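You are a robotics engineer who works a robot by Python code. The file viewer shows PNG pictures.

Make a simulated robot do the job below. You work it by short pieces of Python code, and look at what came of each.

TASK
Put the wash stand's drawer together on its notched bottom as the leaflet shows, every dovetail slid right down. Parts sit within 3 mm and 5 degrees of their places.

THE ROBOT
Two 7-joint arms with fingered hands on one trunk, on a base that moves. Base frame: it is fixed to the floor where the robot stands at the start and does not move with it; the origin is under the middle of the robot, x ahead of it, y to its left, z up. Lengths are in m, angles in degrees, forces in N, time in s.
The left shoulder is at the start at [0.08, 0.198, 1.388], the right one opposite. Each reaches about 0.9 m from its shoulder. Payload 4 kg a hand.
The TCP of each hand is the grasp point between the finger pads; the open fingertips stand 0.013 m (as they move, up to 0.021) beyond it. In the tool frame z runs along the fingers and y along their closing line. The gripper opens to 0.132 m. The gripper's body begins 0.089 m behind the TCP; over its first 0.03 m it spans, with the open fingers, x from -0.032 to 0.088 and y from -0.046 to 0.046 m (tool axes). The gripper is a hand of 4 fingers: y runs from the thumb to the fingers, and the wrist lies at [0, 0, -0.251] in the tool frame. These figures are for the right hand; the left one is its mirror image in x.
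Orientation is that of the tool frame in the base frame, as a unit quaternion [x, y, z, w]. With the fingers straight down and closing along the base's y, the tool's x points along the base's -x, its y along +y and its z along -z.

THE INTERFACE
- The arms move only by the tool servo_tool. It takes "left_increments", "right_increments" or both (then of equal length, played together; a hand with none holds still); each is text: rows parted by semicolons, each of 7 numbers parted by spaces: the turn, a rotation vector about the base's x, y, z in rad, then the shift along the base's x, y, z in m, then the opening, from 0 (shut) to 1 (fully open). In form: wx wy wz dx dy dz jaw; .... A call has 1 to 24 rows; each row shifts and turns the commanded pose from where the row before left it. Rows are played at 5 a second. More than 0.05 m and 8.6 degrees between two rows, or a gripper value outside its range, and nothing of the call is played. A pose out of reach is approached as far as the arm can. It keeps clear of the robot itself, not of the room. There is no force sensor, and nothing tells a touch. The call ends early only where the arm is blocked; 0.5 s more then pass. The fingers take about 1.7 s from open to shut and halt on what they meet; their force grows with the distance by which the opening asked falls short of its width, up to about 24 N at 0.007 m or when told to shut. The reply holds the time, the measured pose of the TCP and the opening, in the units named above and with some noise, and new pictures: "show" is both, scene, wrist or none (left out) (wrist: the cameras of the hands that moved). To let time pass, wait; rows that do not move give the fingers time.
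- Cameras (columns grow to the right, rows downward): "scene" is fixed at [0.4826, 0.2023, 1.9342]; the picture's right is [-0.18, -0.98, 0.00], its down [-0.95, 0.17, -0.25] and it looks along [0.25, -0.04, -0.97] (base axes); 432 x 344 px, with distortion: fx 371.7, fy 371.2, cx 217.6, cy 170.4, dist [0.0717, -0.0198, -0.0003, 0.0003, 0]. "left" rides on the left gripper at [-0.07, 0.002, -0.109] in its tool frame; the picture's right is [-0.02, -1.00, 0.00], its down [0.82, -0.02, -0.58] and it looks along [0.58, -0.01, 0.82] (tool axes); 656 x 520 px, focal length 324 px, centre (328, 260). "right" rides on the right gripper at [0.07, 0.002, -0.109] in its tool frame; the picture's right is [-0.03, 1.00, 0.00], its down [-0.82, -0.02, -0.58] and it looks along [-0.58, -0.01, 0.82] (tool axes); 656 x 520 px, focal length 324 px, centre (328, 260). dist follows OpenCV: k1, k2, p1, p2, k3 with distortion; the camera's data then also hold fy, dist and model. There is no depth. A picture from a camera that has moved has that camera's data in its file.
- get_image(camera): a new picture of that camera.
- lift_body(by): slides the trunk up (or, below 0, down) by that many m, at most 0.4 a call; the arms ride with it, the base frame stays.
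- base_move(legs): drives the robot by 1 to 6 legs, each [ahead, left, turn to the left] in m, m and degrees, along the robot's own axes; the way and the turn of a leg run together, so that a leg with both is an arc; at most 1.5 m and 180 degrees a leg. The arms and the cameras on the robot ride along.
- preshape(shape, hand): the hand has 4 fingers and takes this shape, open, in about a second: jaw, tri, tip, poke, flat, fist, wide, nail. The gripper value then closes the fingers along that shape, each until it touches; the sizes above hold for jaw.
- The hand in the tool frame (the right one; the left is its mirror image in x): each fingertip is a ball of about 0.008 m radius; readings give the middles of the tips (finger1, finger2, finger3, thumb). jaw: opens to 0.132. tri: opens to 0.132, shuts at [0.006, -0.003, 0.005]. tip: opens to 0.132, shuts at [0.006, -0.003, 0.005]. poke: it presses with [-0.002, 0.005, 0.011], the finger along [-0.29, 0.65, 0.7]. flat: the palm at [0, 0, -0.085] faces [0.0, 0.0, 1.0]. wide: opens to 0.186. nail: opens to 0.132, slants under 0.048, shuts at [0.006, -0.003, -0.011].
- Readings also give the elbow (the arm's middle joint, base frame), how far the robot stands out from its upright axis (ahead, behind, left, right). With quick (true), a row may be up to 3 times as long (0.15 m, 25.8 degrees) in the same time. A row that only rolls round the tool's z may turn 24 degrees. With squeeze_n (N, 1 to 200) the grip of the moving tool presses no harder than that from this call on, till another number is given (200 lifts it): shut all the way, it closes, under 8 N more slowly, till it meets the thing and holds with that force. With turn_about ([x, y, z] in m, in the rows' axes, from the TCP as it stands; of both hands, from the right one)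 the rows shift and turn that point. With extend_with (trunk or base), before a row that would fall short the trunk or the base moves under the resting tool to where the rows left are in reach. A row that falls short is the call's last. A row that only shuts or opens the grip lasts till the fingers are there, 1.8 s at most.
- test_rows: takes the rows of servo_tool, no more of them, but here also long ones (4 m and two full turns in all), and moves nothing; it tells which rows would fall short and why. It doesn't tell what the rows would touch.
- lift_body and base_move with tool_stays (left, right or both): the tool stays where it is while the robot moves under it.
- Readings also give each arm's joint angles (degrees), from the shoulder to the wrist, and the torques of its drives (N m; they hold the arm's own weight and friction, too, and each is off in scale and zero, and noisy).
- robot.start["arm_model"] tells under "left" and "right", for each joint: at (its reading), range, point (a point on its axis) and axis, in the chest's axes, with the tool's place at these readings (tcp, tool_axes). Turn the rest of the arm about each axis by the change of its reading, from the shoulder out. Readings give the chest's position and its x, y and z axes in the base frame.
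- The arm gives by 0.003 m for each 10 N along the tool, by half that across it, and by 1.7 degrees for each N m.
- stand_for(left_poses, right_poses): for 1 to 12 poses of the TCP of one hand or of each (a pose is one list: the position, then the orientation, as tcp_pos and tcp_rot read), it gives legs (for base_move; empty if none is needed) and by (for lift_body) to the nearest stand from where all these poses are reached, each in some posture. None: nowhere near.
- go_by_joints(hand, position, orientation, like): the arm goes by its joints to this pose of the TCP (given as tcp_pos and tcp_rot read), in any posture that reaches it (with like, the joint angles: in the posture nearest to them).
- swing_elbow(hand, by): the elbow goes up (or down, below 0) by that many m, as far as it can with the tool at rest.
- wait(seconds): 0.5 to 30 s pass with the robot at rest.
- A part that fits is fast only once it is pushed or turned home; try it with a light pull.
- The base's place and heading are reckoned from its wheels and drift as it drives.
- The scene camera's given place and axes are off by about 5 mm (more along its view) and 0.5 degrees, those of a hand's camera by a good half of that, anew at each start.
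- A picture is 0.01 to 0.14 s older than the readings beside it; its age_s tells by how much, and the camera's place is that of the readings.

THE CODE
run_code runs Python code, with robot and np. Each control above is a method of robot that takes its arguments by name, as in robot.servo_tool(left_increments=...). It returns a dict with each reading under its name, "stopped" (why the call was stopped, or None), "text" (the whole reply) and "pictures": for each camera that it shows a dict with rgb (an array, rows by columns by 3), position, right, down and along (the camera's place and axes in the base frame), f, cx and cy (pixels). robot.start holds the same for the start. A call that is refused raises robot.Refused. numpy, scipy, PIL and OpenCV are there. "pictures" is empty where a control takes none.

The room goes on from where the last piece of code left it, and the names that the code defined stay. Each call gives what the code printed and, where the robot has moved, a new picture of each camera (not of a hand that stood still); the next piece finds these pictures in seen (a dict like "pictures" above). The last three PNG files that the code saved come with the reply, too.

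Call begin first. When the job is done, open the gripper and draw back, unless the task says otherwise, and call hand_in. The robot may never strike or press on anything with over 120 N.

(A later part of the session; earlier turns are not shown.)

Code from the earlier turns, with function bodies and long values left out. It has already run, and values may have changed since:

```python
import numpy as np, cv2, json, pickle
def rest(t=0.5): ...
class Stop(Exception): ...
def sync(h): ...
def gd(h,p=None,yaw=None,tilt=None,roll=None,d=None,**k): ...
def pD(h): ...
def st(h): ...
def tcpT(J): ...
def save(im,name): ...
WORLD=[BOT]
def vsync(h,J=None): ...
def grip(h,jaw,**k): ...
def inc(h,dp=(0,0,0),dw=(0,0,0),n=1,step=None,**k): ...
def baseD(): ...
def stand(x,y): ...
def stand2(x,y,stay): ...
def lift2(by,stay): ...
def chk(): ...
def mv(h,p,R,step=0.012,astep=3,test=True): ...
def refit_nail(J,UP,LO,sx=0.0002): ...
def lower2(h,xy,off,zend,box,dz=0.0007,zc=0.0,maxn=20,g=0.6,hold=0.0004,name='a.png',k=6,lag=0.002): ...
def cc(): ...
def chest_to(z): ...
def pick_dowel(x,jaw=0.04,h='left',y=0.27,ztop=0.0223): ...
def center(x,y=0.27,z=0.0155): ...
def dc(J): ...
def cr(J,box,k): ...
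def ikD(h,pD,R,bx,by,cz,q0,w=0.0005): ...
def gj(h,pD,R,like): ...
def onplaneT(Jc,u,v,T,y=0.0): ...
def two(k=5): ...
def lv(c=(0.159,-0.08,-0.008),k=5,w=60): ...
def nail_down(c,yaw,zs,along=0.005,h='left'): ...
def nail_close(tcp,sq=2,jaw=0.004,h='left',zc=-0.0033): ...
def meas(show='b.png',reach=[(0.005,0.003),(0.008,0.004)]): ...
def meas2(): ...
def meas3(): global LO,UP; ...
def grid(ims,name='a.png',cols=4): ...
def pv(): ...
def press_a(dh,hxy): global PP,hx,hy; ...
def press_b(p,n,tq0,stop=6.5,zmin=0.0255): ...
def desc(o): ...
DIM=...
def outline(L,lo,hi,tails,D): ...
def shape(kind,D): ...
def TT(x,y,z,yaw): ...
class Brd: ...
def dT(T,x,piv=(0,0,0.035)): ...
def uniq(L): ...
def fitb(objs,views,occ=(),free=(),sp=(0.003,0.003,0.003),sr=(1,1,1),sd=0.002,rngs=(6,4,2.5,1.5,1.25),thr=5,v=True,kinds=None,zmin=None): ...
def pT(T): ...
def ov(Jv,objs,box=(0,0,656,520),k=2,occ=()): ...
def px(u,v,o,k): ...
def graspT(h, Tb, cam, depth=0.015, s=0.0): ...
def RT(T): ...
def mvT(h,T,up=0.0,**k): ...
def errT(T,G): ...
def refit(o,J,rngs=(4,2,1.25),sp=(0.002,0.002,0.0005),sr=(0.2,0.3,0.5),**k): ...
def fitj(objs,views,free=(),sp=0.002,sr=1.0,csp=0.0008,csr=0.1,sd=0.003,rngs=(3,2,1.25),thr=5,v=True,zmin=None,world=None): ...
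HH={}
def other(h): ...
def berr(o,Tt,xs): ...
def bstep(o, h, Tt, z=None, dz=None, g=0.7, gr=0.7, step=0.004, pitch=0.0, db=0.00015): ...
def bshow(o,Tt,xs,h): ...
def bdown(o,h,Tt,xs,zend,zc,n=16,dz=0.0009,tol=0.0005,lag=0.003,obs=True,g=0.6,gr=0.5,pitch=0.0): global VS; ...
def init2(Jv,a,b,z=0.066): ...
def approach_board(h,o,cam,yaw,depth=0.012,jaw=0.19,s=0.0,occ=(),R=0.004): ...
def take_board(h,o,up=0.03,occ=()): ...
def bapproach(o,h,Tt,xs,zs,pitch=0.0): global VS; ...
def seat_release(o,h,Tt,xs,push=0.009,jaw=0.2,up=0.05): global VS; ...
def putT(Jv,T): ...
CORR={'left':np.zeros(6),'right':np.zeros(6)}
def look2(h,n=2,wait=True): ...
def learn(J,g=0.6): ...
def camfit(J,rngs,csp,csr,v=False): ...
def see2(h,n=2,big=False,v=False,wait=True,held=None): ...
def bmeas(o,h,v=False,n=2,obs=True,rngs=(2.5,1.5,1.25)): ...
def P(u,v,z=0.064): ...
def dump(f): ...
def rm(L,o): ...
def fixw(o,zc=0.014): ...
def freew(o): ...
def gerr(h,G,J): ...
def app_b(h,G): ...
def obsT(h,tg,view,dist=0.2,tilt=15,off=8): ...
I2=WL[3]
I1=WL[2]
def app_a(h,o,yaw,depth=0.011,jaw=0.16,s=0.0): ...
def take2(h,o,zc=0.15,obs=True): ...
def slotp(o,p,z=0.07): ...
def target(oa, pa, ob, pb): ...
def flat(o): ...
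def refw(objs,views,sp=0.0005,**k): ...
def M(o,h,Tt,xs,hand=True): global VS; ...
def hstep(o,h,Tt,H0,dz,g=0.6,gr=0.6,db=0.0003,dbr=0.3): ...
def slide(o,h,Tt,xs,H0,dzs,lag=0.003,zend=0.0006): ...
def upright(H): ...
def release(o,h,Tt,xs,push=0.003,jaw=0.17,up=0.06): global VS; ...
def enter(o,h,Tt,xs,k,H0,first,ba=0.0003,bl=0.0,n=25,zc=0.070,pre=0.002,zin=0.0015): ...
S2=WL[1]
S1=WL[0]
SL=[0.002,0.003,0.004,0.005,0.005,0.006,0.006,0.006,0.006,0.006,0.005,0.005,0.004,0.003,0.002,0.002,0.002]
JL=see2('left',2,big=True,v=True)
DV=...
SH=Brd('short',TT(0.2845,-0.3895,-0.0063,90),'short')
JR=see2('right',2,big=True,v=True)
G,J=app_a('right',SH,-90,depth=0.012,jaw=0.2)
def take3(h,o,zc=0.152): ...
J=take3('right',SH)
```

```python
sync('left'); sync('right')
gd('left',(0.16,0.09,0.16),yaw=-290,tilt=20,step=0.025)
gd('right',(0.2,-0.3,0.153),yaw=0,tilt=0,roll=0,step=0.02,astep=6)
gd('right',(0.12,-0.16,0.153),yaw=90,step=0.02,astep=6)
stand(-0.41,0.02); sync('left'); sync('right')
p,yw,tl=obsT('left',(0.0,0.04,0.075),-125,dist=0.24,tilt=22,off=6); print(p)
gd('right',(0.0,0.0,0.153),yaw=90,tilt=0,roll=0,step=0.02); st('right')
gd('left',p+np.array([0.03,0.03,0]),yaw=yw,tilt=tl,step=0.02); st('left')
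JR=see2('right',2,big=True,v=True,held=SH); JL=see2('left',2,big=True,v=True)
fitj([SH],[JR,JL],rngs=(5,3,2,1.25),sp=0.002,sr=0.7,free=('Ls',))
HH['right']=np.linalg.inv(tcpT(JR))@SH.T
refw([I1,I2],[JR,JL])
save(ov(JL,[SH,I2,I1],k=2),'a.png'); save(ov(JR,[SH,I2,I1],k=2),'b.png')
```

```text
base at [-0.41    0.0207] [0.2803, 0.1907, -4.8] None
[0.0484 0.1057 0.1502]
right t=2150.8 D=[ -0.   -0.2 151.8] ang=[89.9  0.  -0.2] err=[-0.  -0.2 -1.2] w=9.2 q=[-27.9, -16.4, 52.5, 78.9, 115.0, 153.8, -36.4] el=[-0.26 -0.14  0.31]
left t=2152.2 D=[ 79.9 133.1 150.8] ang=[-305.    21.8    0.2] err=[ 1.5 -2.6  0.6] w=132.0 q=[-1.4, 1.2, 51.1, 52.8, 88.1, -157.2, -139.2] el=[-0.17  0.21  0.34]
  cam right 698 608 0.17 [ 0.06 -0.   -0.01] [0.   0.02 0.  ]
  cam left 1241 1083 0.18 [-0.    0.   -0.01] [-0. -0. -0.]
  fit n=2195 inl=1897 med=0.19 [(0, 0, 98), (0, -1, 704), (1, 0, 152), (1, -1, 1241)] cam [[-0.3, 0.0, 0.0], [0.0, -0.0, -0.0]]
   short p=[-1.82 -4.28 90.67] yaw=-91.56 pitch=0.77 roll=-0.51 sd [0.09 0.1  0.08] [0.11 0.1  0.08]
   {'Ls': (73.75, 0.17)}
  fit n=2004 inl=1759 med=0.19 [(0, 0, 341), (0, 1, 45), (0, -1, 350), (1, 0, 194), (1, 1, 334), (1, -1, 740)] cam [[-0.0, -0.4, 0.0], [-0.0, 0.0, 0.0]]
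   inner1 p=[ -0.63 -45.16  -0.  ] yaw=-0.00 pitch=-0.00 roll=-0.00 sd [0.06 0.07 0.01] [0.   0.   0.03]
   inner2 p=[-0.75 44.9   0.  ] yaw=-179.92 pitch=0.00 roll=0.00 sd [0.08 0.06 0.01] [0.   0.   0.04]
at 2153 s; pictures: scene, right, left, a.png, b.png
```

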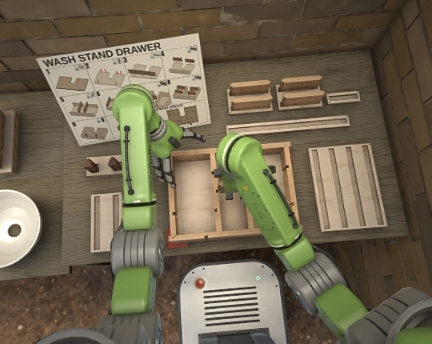

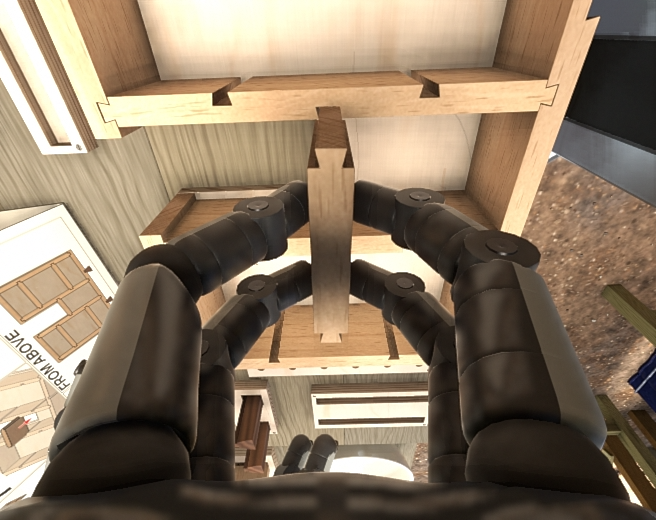

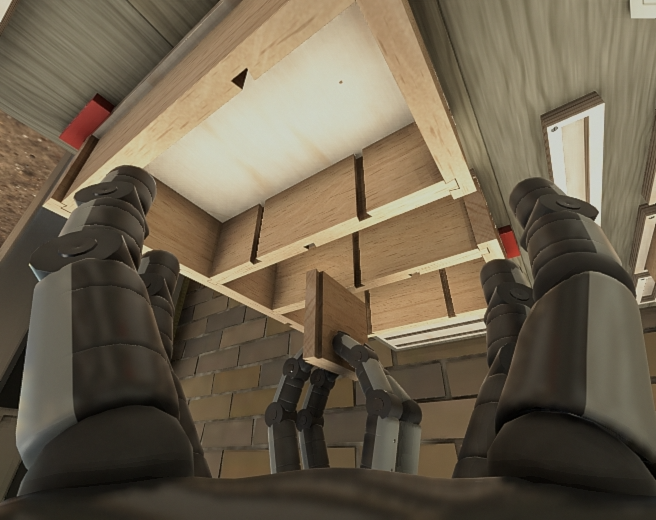

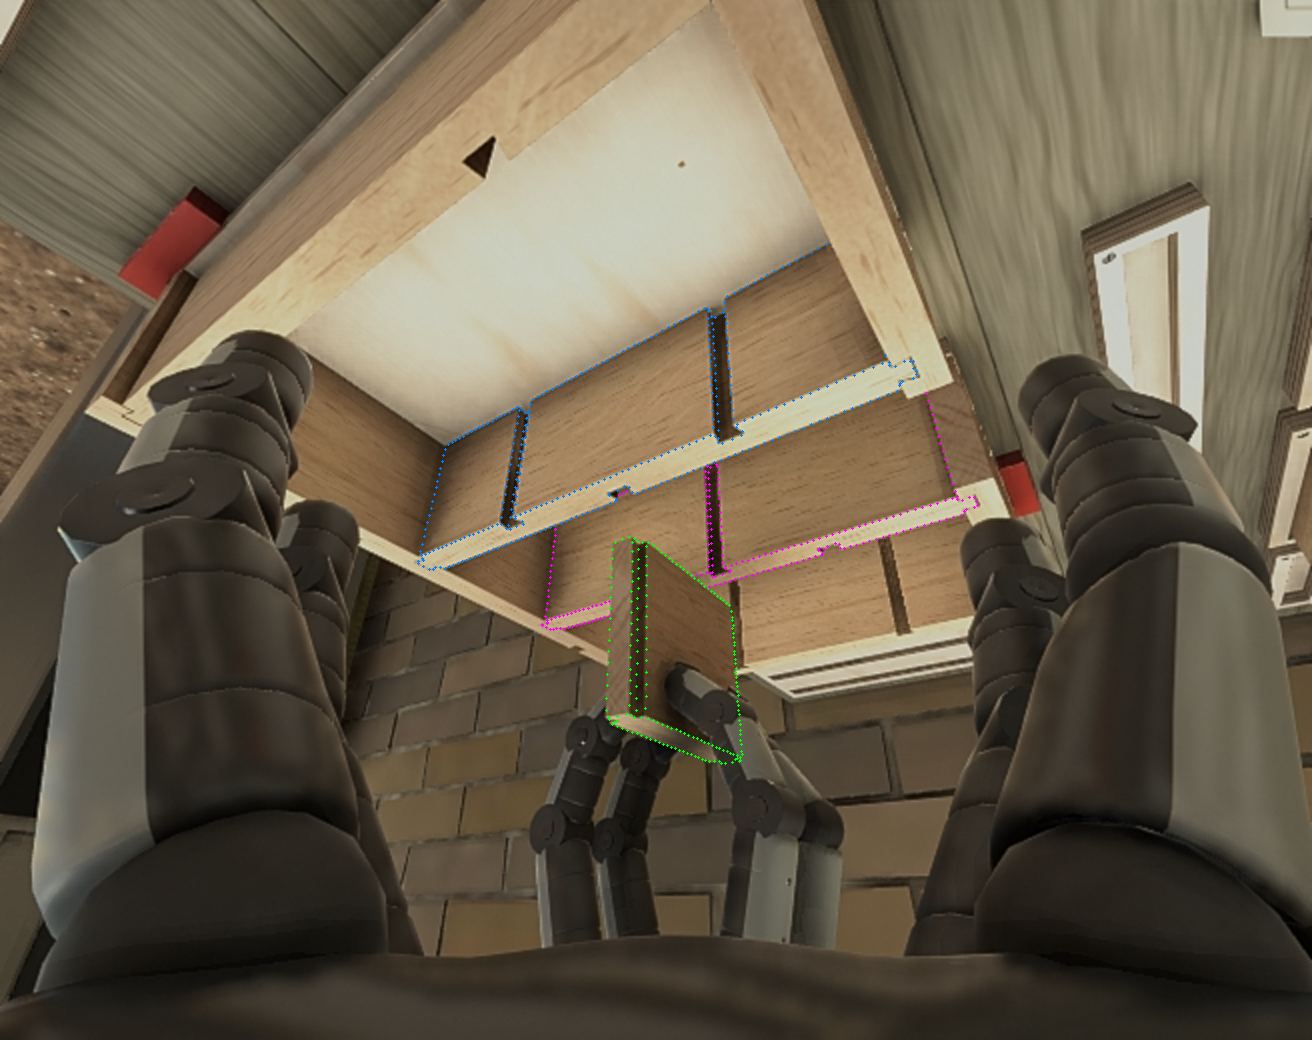

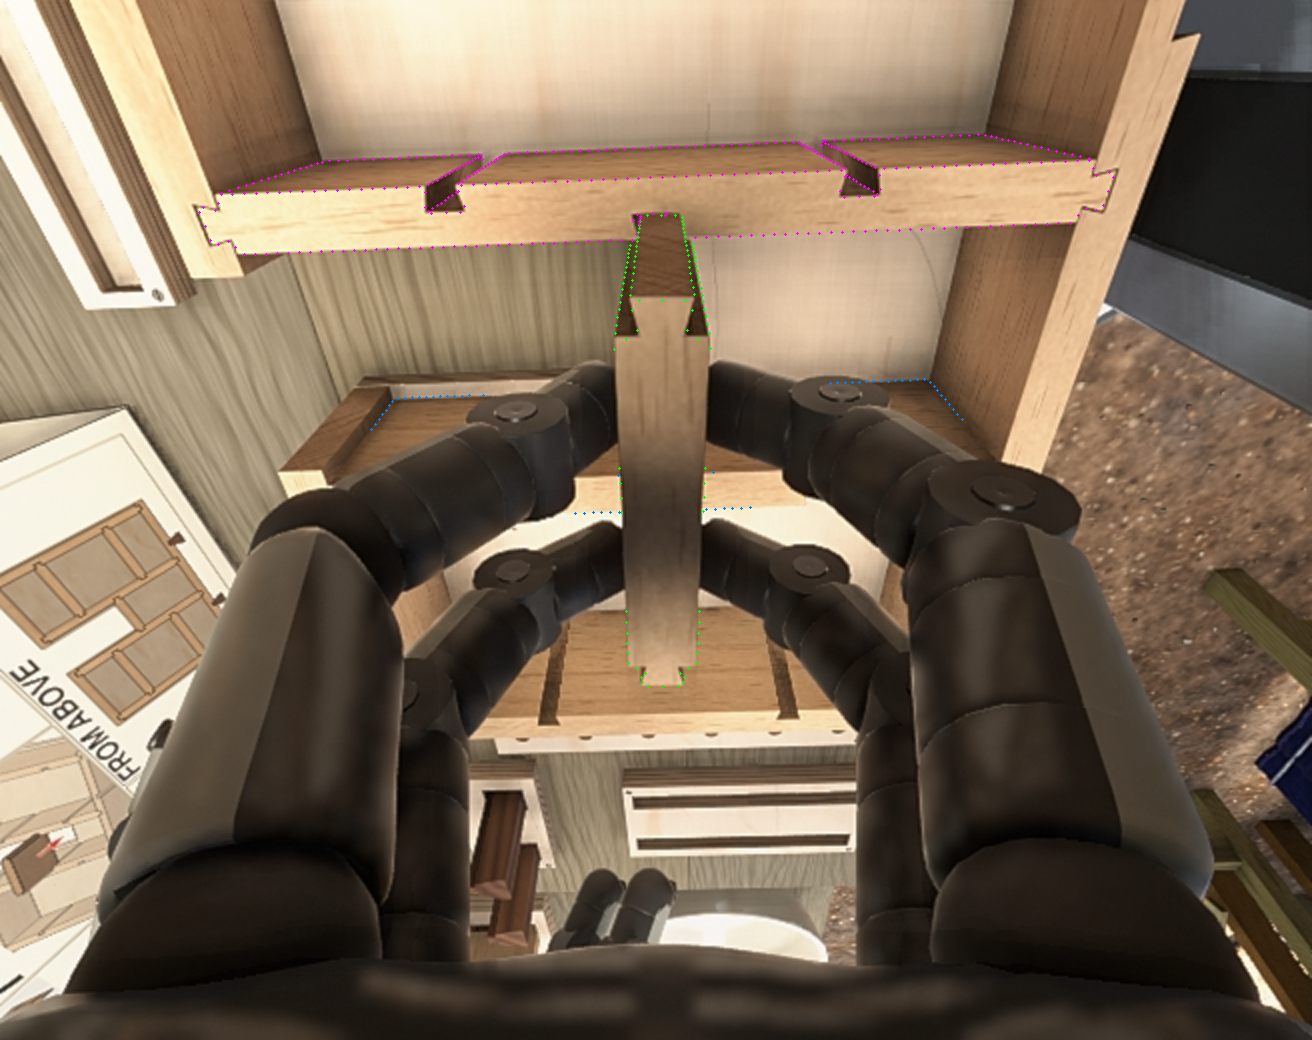

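```python
DIM['Ls']=0.0738; SH.build()
TSH=target(I2,(0,0.0375),I1,(0,-0.0375)); print(pT(TSH))
XH=(-0.040,0.040)
VS=bmeas(SH,'right')
bapproach(SH,'right',TSH,XH,(0.084,0.078,0.0755),pitch=2.5)
H0=HH['right'].copy()
E=enter(SH,'right',TSH,XH,1,H0,True,ba=0.0001)
if E is not None: E=enter(SH,'right',TSH,XH,0,H0,False,ba=0.0001,n=16)
```

```text
slots [-0.74 37.4  70.  ] [ -0.63 -37.66  70.  ] gap 75.06
p=[-0.68 -0.13  0.  ] yaw=-89.92 pitch=0.00 roll=0.00
   [[-0.16, -4.34, 91.22], [-2.41, -4.31, 90.04]] roll -0.39 [ 8.8 15.5  5.7]
   [[0.17, 0.51, 85.91], [0.32, 0.57, 82.75]] roll -0.14 [ 8.6 15.3  5.6]
   [[0.55, 0.03, 79.63], [0.73, 0.12, 75.77]] roll 0.23 [ 8.7 15.1  5.9]
   [[0.39, -0.17, 76.94], [0.57, -0.12, 73.93]] roll 0.12 [ 9.  14.7  5.9]
   [[-0.61, -0.15, 75.35], [-0.41, -0.09, 72.29]] roll 0.15 [ 8.6 15.2  6.1] hand lean(x,y) [-0.37 -1.54]
   [[0.41, 0.1, 74.62], [0.67, 0.16, 71.59]] roll 0.06 [ 9.  14.9  6. ] hand lean(x,y) [-0.35 -1.57]
   [[-0.56, 0.06, 74.09], [-0.48, 0.12, 70.99]] roll 0.20 [ 8.8 14.6  5.9] hand lean(x,y) [-0.42 -1.54]
   [[-0.54, 0.05, 74.08], [-0.45, 0.11, 70.98]] roll 0.19 [ 9.1 14.7  5.8] hand lean(x,y) [-0.41 -1.54]
   [[-0.57, -0.43, 73.36], [-0.48, -0.36, 70.1]] roll 0.18 [ 8.9 14.5  5.2] hand lean(x,y) [-0.4  -1.55]
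   [[-0.14, 0.04, 72.13], [0.07, 0.1, 69.02]] roll 0.02 [ 8.7 15.   5.4] hand lean(x,y) [-0.37 -1.55]
   [[-0.27, 0.09, 70.94], [-0.07, 0.15, 67.93]] roll -0.12 [ 8.8 14.8  6. ] hand lean(x,y) [-0.35 -1.53]
  end 1 in
   [[-0.27, -0.51, 70.22], [-0.06, -0.46, 67.44]] roll -0.09 [ 8.4 14.6  5.9] hand lean(x,y) [-0.39 -1.53]
   [[0.14, -0.29, 69.43], [-0.25, -0.24, 66.75]] roll -0.06 [ 9.2 14.8  5.6] hand lean(x,y) [-0.36 -1.51]
   [[-0.1, 0.03, 68.77], [-0.18, 0.07, 66.12]] roll -0.21 [ 8.6 15.2  6. ] hand lean(x,y) [-0.34 -1.53]
   [[-0.11, 0.26, 67.86], [-0.18, 0.3, 65.4]] roll -0.24 [ 9.1 14.5  6. ] hand lean(x,y) [-0.34 -1.47]
  end 0 in
at 2168 s; pictures: scene, right
```

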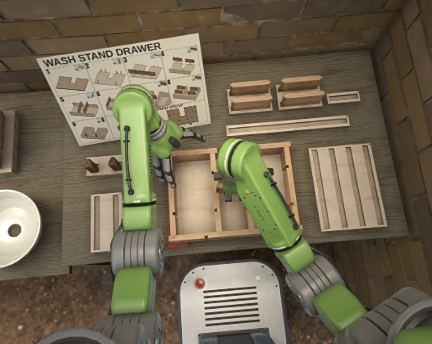

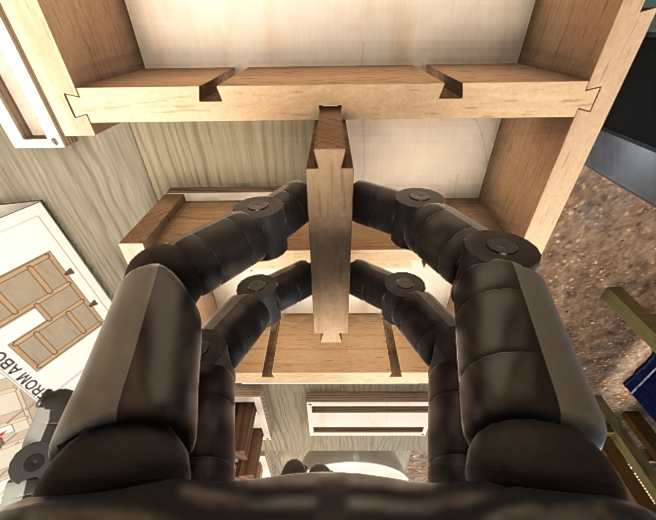

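```python
H0=upright(HH['right'])
E=slide(SH,'right',TSH,XH,H0,SL)
if E[:,2].max()<0.001:
    release(SH,'right',TSH,XH); refw([I1,I2,SH],VS)
    save(ov(VS[0],[SH,I2,I1],k=2),'a.png')
```

```text
[[-0.13, 0.39, 65.65], [-0.19, 0.4, 64.37]] roll -0.34 [ 9.  13.9  5.7] hand lean(x,y) [-0.26 -0.88]
   [[-0.22, 0.32, 61.56], [-0.23, 0.33, 60.61]] roll -0.48 [ 9.  14.8  6.1] hand lean(x,y) [-0.18 -0.32]
   [[-0.22, 0.73, 57.38], [-0.13, 0.73, 57.07]] roll -0.13 [ 8.8 13.6  5.2] hand lean(x,y) [-0.23 -0.09]
   [[-0.32, 0.47, 53.94], [-0.21, 0.47, 53.25]] roll -0.31 [ 8.9 14.9  5.9] hand lean(x,y) [-0.18 -0.2 ]
   [[-0.34, 0.43, 47.71], [-0.31, 0.44, 47.05]] roll -0.41 [ 8.8 15.5  6. ] hand lean(x,y) [-0.19 -0.2 ]
   [[-0.33, 0.29, 42.48], [-0.38, 0.3, 41.39]] roll -0.45 [ 8.6 14.6  5.5] hand lean(x,y) [-0.19 -0.24]
   [[-0.4, 0.53, 36.08], [-0.38, 0.53, 35.31]] roll -0.48 [ 8.9 14.5  5.5] hand lean(x,y) [-0.17 -0.18]
   [[-0.43, 0.5, 29.77], [-0.49, 0.5, 29.54]] roll -0.40 [ 9.1 14.4  5.8] hand lean(x,y) [-0.2  -0.13]
   [[-0.31, 0.49, 23.39], [-0.34, 0.49, 22.82]] roll -0.33 [ 9.4 14.5  6.3] hand lean(x,y) [-0.18 -0.2 ]
   [[-0.36, 0.64, 17.56], [-0.51, 0.64, 17.2]] roll -0.45 [ 9.  13.8  6.1] hand lean(x,y) [-0.19 -0.14]
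   [[-0.23, 0.66, 13.75], [-0.44, 0.66, 13.24]] roll -0.35 [ 8.6 13.9  5.8] hand lean(x,y) [-0.18 -0.17]
   [[-0.08, 0.21, 8.57], [-0.22, 0.21, 8.07]] roll -0.16 [ 8.8 13.7  6. ] hand lean(x,y) [-0.17 -0.18]
   [[-0.15, 0.12, 5.27], [-0.31, 0.12, 4.45]] roll -0.22 [ 8.3 13.5  5.7] hand lean(x,y) [-0.19 -0.24]
   [[-0.11, 0.21, 1.27], [-0.52, 0.22, 0.67]] roll -0.20 [ 9.  14.   5.7] hand lean(x,y) [-0.19 -0.21]
   [[-0.31, -0.2, 0.72], [-0.6, -0.2, -0.01]] roll -0.36 [ 8.  12.9  5.1] hand lean(x,y) [-0.19 -0.2 ]
   [[-0.07, -0.34, 0.61], [-0.4, -0.33, -0.05]] roll -0.34 [ 7.1 10.7  4.2] hand lean(x,y) [-0.18 -0.18]
  fit n=2112 inl=1842 med=0.20 [(0, 0, 68), (0, -1, 726), (1, 0, 59), (1, -1, 1259)] cam [[0.1, -0.0, 0.0], [0.0, -0.0, -0.0]]
   short p=[-0.68  0.75  0.02] yaw=-90.08 pitch=-0.18 roll=0.05 sd [0.23 0.24 0.15] [0.22 0.36 0.11]
[[0.11, 0.88, -0.1], [-0.11, 0.88, 0.15]]
  fit n=2138 inl=1852 med=0.20 [(0, 0, 343), (0, 1, 41), (0, 2, 69), (0, -1, 354), (1, 0, 186), (1, 1, 330), (1, 2, 56), (1, -1, 759)] cam [[0.0, -0.1, 0.0], [0.0, -0.0, 0.0]]
   inner1 p=[ -0.69 -45.24  -0.  ] yaw=0.04 pitch=-0.00 roll=-0.00 sd [0.07 0.07 0.01] [0.   0.   0.02]
   inner2 p=[-0.62 44.82  0.  ] yaw=-179.95 pitch=0.00 roll=0.00 sd [0.08 0.06 0.01] [0.   0.   0.05]
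   short p=[-0.74  0.97 -0.  ] yaw=-90.07 pitch=-0.00 roll=0.00 sd [0.07 0.19 0.01] [0.  0.  0.1]
at 2191 s; pictures: scene, right, a.png
```

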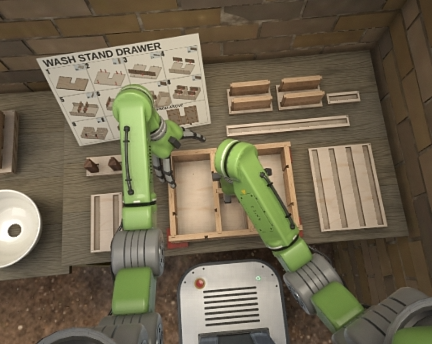

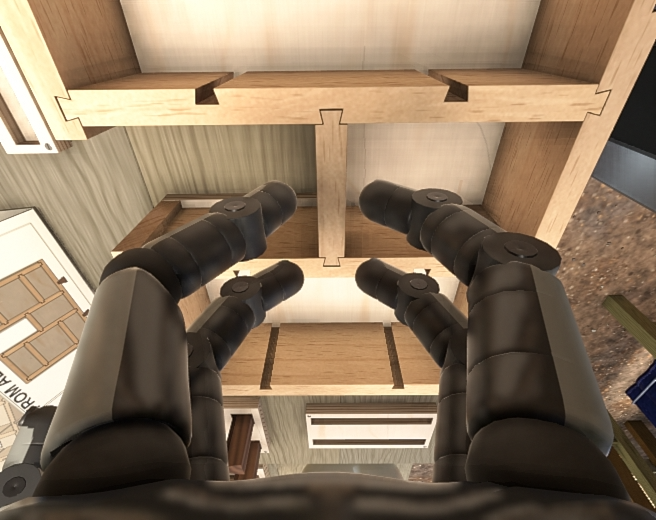

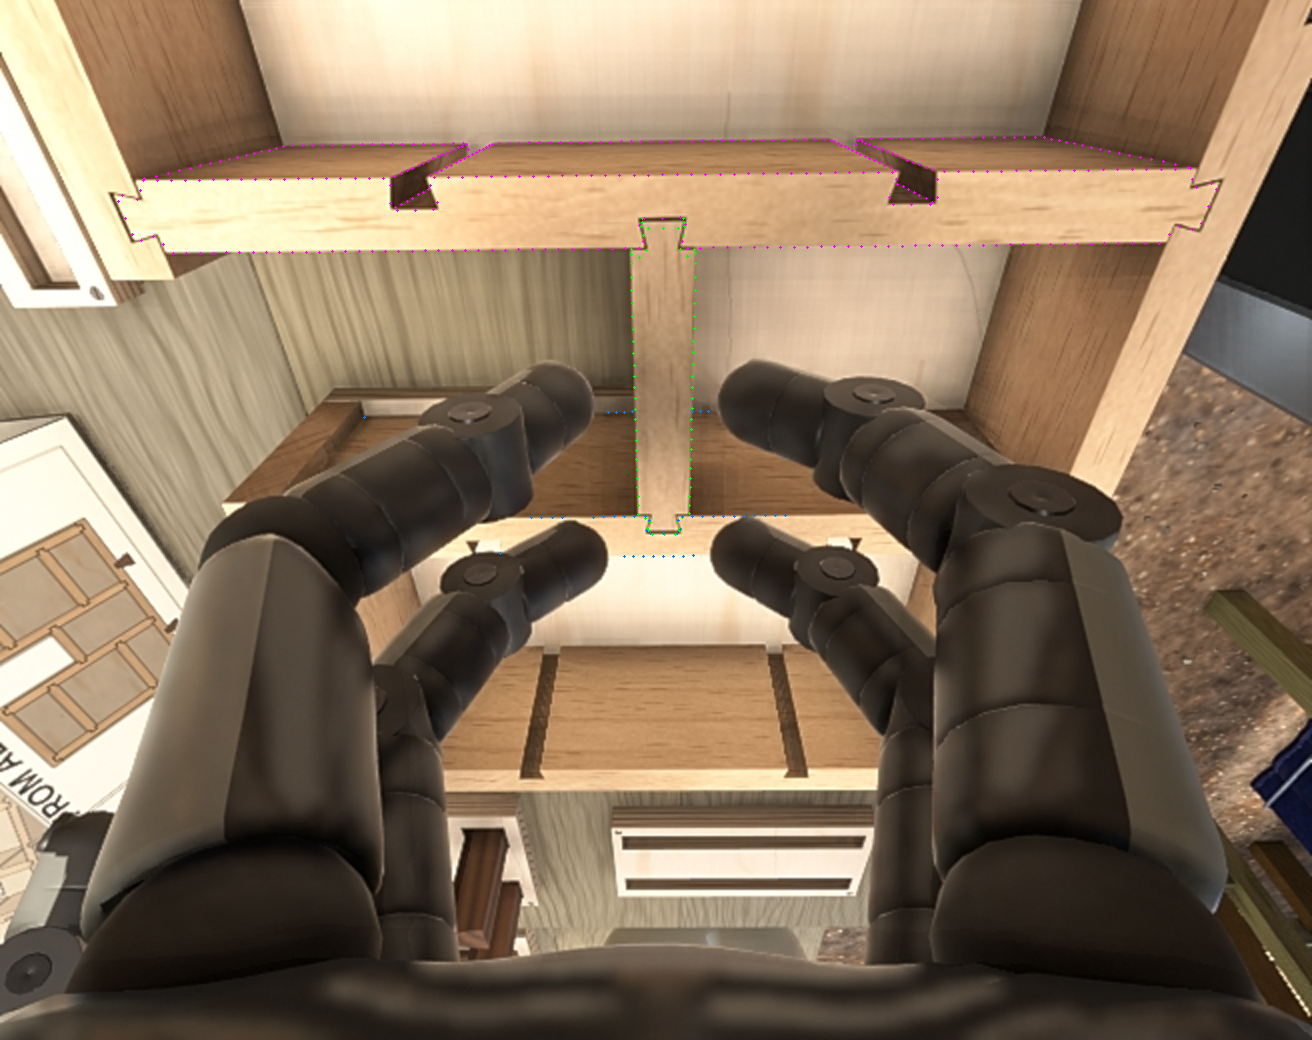

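```python
SH.T[1,3]=-0.0002
def park():
    sync('left'); sync('right'); b=baseD()
    gd('left',(b[0]+0.43,b[1]+0.2,0.16),yaw=-295,tilt=20,roll=0,step=0.025)
    gd('right',(b[0]+0.48,b[1]-0.17,0.154),yaw=90,tilt=0,roll=0,step=0.02)
def fetch(o,bx,by):
    sync('right'); z=pD('right')[2] if False else None
    gd('right',d=(0,0,0.025))
    park(); stand(bx,by); sync('left'); sync('right')
    JL=see2('left',2,big=True,v=True); CORR['right'][:]=CORR['left']
    gd('right',(0.2,o.T[1,3]+0.02,0.15),yaw=90,tilt=0,roll=0,step=0.025,jaw=0.16)
    JR=see2('right',2,big=True,v=True)
    G,J=app_a('right',o,90,depth=0.011,jaw=0.16)
    save(ov(J,DV,k=2),'a.png'); return G
G=fetch(DV[2],-0.32,-0.07)
```

```text
base at [-0.3201 -0.0705] [0.3606, 0.0909, -5.1] None
  cam left 1647 1437 0.19 [-0.01  0.    0.  ] [ 0. -0.  0.]
  cam right 555 481 0.23 [-0.  0. -0.] [-0. -0.  0.]
  cam right 473 375 0.27 [-0.18 -0.73 -0.16] [ 0.05 -0.09 -0.08]
  cam right 422 321 0.28 [-0.7   0.16 -0.11] [-0.09 -0.2  -0.21]
  grasp err [  0.9   0.3 -42.1] [-0.15 -0.07  0.41]
right t=2204.6 D=[ 284.9 -242.8  102.3] ang=[90.4 -0.1 -0.4] err=[6.3 5.6 4.6] w=20.5 q=[-2.0, 22.3, 25.2, 52.5, 136.3, 124.9, -41.4] el=[-0.02 -0.26  0.33]
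at 2205 s; pictures: scene, right, left, a.png
```

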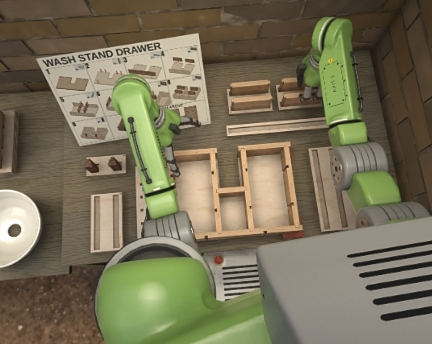

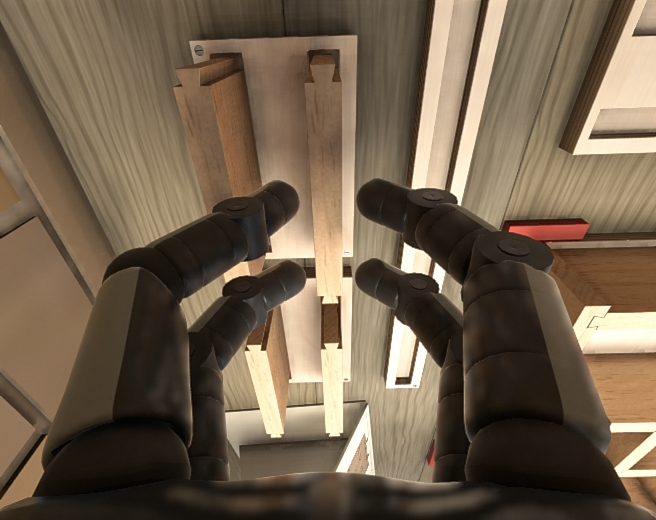

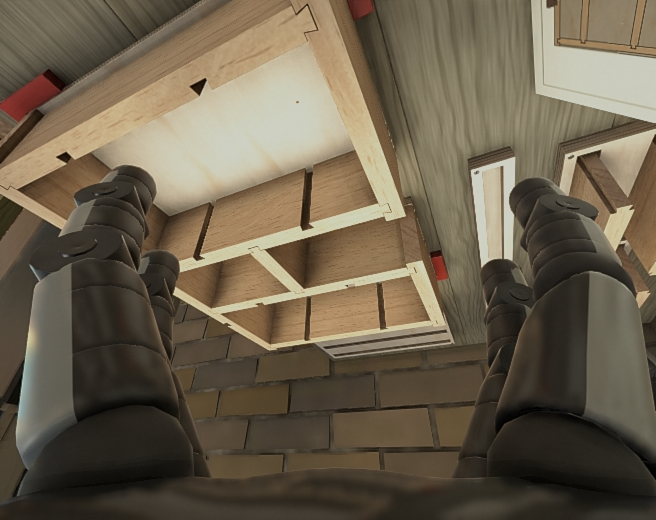

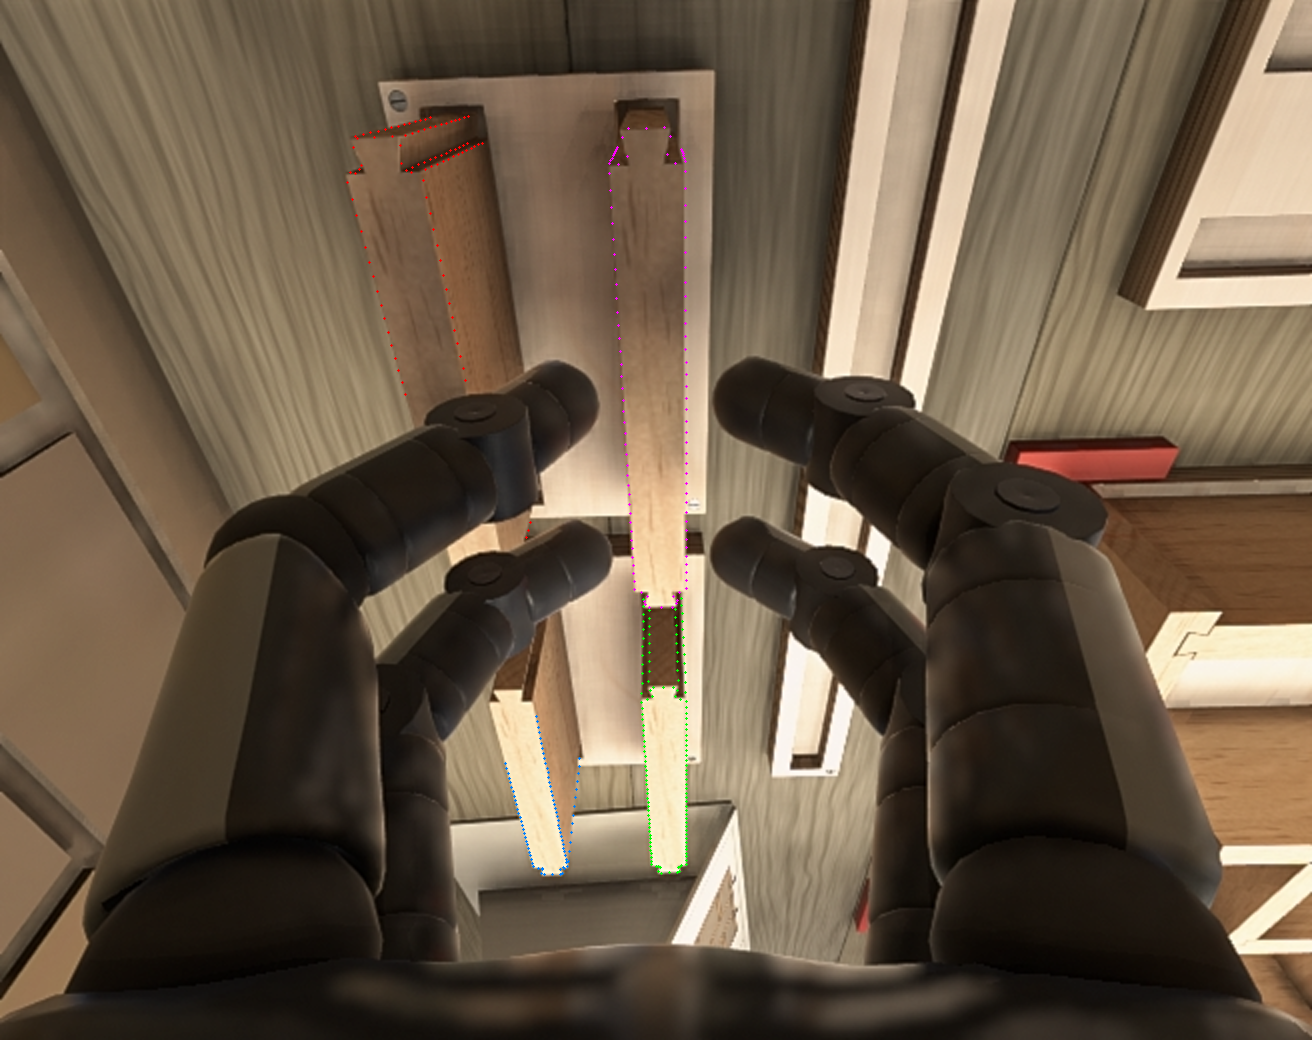

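```python
def grab(o,G):
    W=WORLD[:]; keep=[w for w in WORLD if getattr(w,'kind','')=='div' and w.T[0,3]>0.2]
    WORLD[:]=keep
    try:
        J=see2('right',2,v=True); gerr('right',G,J)
        J=app_b('right',G); save(ov(J,keep,k=2),'a.png')
        e,w=errT(tcpT(J),G)
        if np.abs(e).max()>0.0025: raise Stop('grasp off')
        J=take3('right',o); save(ov(J,[o],k=2),'b.png')
    finally:
        WORLD[:]=[w for w in W if (w is not o) or any(a is o for a in WORLD)]
grab(DV[2],G)
print([w.name for w in WORLD])
```

```text
cam right 376 310 0.19 [-0.28  0.13  0.06] [-0.06  0.07 -0.17]
  grasp err [  1.1   0.3 -42.3] [-0.13 -0.21  0.49]
  cam right 357 301 0.19 [-0.29 -0.76  0.88] [0.01 0.11 0.05]
  grasp err [ -0.    0.2 -24. ] [ 0.44 -0.03 -0.48]
  cam right 336 285 0.20 [0.18 0.93 0.1 ] [0.02 0.05 0.01]
  grasp err [ -0.3   0.1 -11.1] [-0.02 -0.05 -0.  ]
  cam right 291 249 0.25 [ 0.55 -0.41 -0.61] [-0.06  0.05  0.01]
  grasp err [ 0.3  0.2 -0.1] [-0.08 -0.05 -0.02]
right t=2209.5 D=[ 283.8 -242.7   58.8] ang=[91.   0.1 -0.1] err=[5.2 5.7 1.1] w=20.5 q=[-2.1, 24.7, 18.7, 50.2, 142.0, 114.6, -36.0] el=[-0.02 -0.26  0.33]
right t=2212.1 D=[ 283.9 -242.7   58.5] ang=[91.   0.1 -0.1] err=[5.3 5.7 0.8] w=10.2 q=[-2.1, 24.7, 18.7, 50.2, 142.1, 114.5, -35.9] el=[-0.02 -0.26  0.33]
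  fit n=99 inl=90 med=0.16 [(0, 0, 99)] cam [[-0.0, -0.0, 0.0]]
   d3 p=[ 279.84 -245.3    88.95] yaw=89.61 pitch=-0.93 roll=-0.80 sd [0.08 0.1  0.22] [0.15 0.12 0.05]
[[-0.9999 -0.0088  0.0138 -0.0014]
 [-0.0086  0.9998  0.018  -0.0009]
 [-0.0139  0.0179 -0.9997  0.0637]
 [ 0.      0.      0.      1.    ]]
right t=2215.9 D=[ 285.  -241.1  154.5] ang=[91.   0.1 -0.1] err=[6.1 7.5 2.5] w=10.2 q=[-2.2, 20.6, 33.7, 52.7, 128.5, 136.5, -49.4] el=[-0.02 -0.26  0.35]
['bottom', 'strip', 'front', 'back1', 'back2', 'inner2', 'inner1', 'side2', 'side1', 'd1', 'd2', 'd4', 'short']
at 2216 s; pictures: scene, right, a.png, b.png
```

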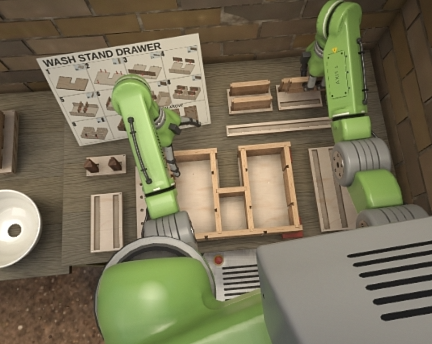

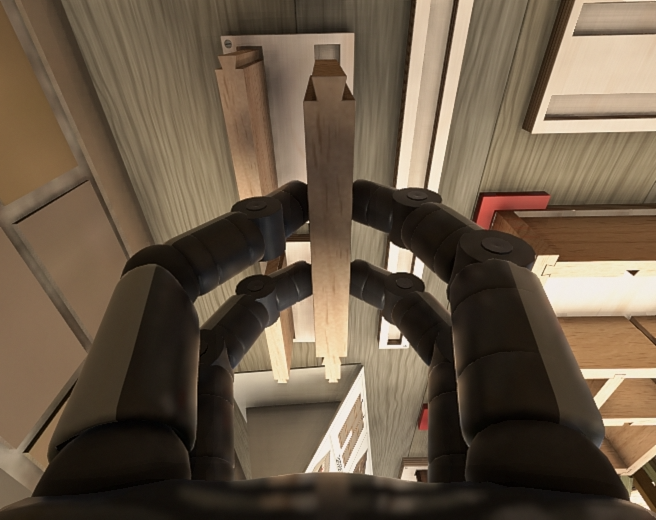

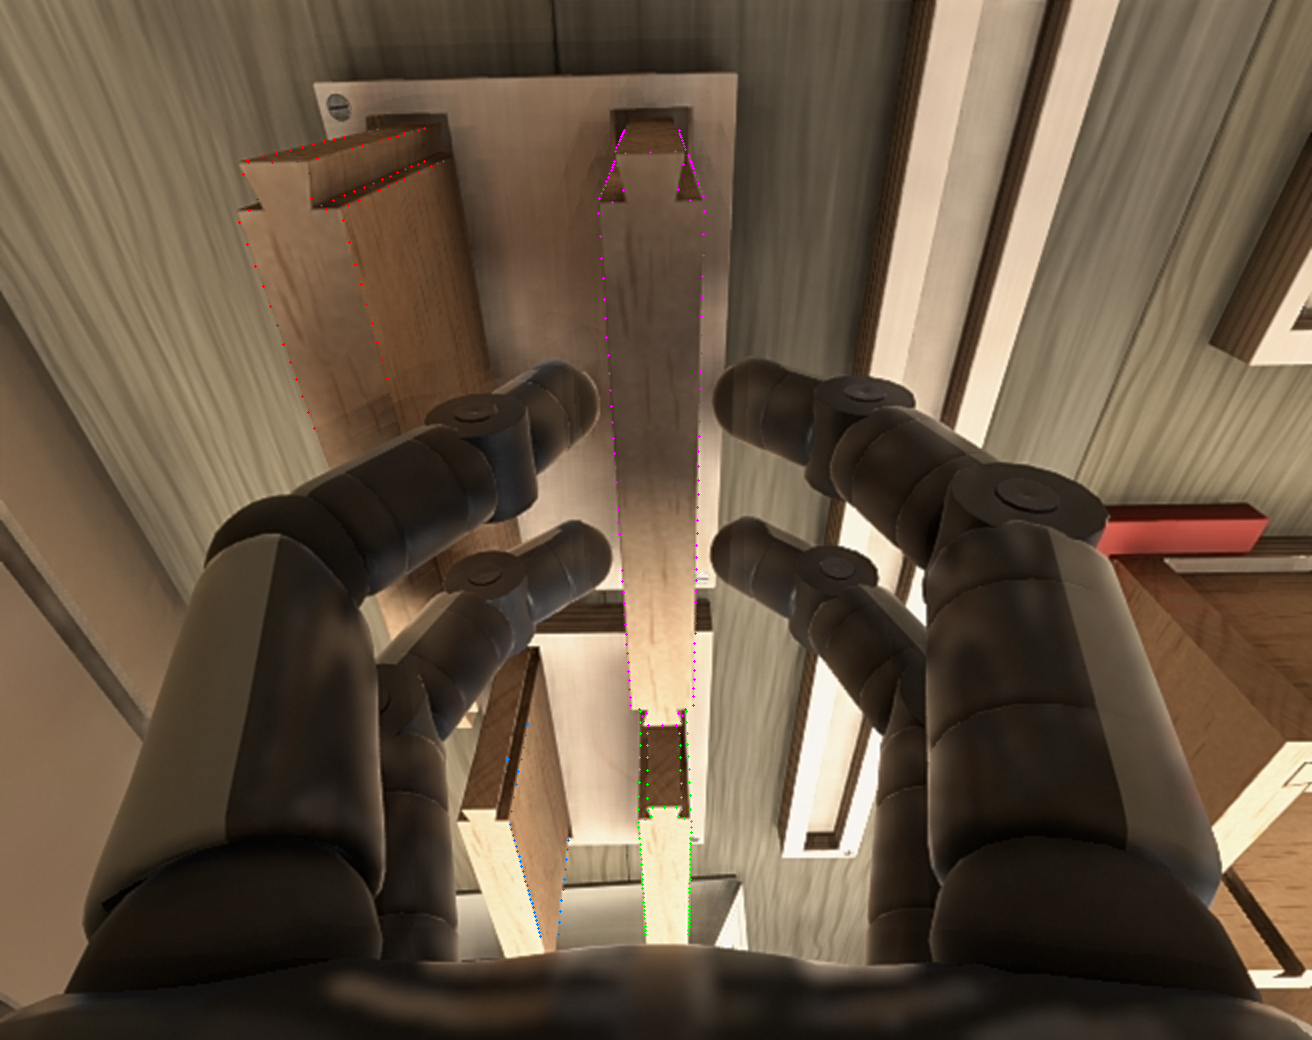

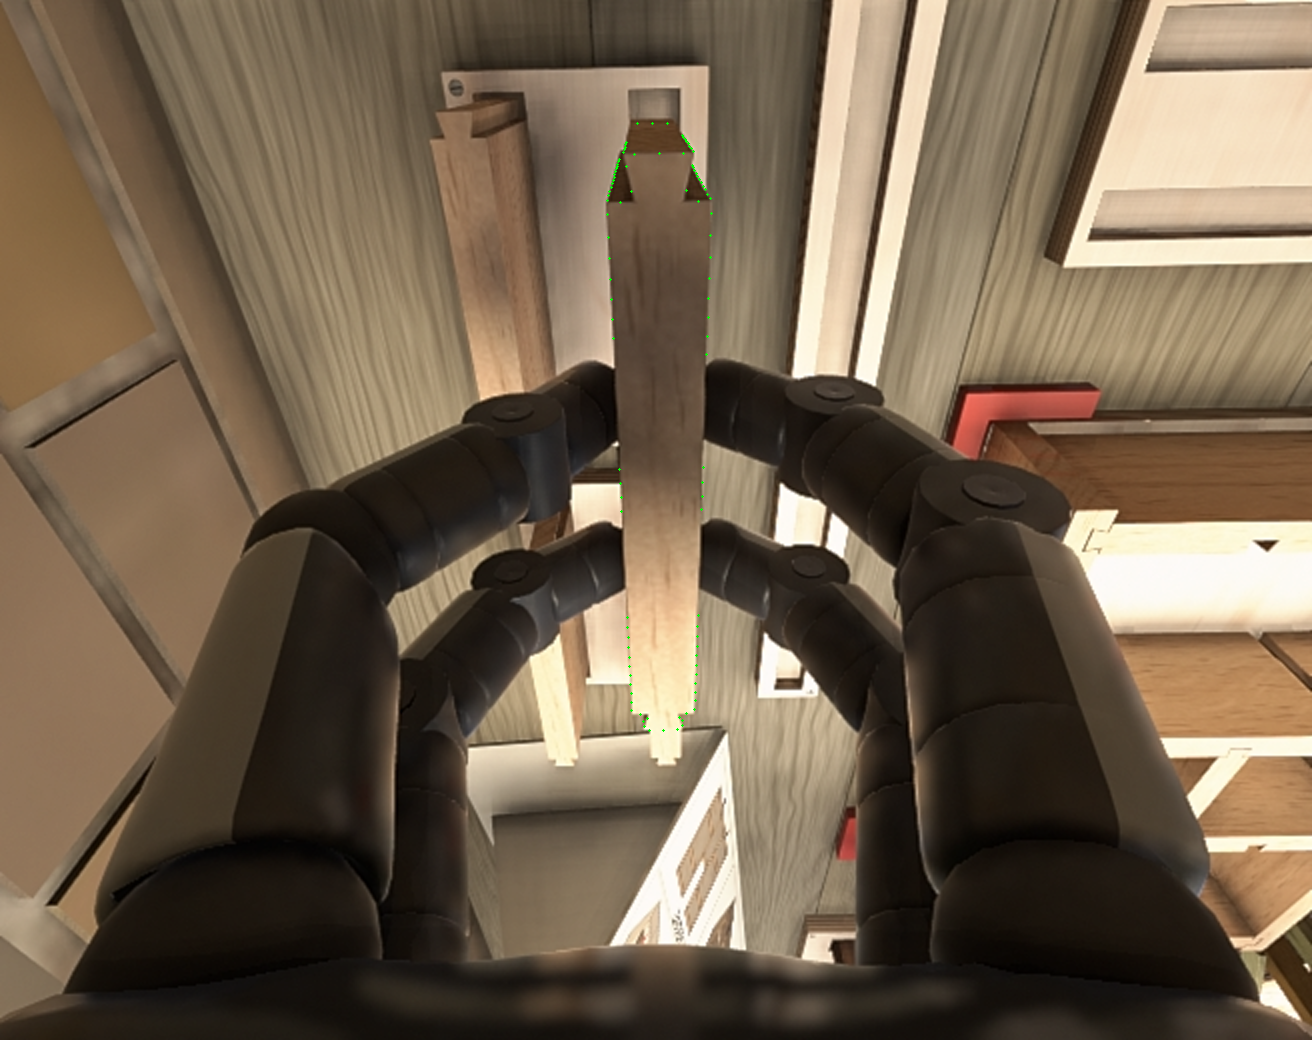

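```python
XD=(-0.0585,0.0585)
def bring(o,x,y,bx,by):
    park(); stand(bx,by); sync('left'); sync('right')
    gd('right',(x,y,0.153),yaw=90,tilt=0,roll=0,step=0.02); st('right')
    gd('left',(x+0.075,y+0.15,0.15),yaw=-305,tilt=22,step=0.02); st('left')
    JL=see2('left',2,big=True,v=True); CORR['right'][:]=CORR['left']
    JR=see2('right',2,big=True,v=True,held=o)
    fitj([o],[JR,JL],rngs=(5,3,2,1.25),sp=0.002,sr=0.7)
    HH['right']=np.linalg.inv(tcpT(JR))@o.T
    A,B=(S2,I1) if y<0 else (I2,S1)
    refw([A,B],[JR,JL])
    Tt=target(A,(x,y-0.056),B,(x,y+0.056)); print(pT(Tt))
    save(ov(JL,[o,A,B],k=2),'a.png'); save(ov(JR,[o,A,B],k=2),'b.png')
    return Tt
TD3=bring(DV[2],0.0545,-0.1087,-0.38,-0.09)
```

```text
base at [-0.3826 -0.0954] [0.2959, 0.0724, -5.1] None
right t=2223.6 D=[  58.8 -106.7  153.4] ang=[89.9  0.2 -0.3] err=[4.3 2.  0.4] w=10.3 q=[-26.6, -10.4, 50.6, 74.9, 114.0, 154.9, -38.5] el=[-0.2  -0.24  0.31]
left t=2225.8 D=[134.1  43.3 144.8] ang=[-304.9   22.1    0. ] err=[ 4.6  2.  -5.2] w=132.0 q=[0.9, 7.7, 47.1, 48.4, 85.6, -155.0, -144.0] el=[-0.12  0.11  0.35]
  cam left 1240 1090 0.17 [ 0.  0. -0.] [-0.  0. -0.]
  cam right 889 750 0.23 [ 0.    0.01 -0.02] [ 0.  0. -0.]
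  fit n=2391 inl=2075 med=0.20 [(0, 0, 105), (0, -1, 883), (1, 0, 163), (1, -1, 1240)] cam [[0.0, -0.0, -0.0], [-0.0, 0.0, 0.0]]
   d3 p=[  54.3  -110.68   89.82] yaw=88.75 pitch=-0.50 roll=-0.14 sd [0.07 0.08 0.08] [0.1  0.1  0.04]
  fit n=2139 inl=1858 med=0.18 [(0, 0, 193), (0, 1, 50), (0, -1, 638), (1, 0, 262), (1, 1, 223), (1, -1, 773)] cam [[0.0, 0.1, 0.0], [0.0, -0.0, 0.1]]
   side2 p=[  -0.31 -172.36   -0.  ] yaw=-0.02 pitch=-0.00 roll=-0.00 sd [0.09 0.06 0.01] [0.   0.   0.02]
   inner1 p=[ -0.79 -45.14   0.  ] yaw=-0.11 pitch=-0.00 roll=-0.00 sd [0.13 0.06 0.01] [0.   0.   0.04]
slots [  54.59 -164.87   70.  ] [ 54.09 -52.75  70.  ] gap 112.12
p=[  54.34 -108.81    0.  ] yaw=90.25 pitch=0.00 roll=0.00
at 2227 s; pictures: scene, right, left, a.png, b.png
```

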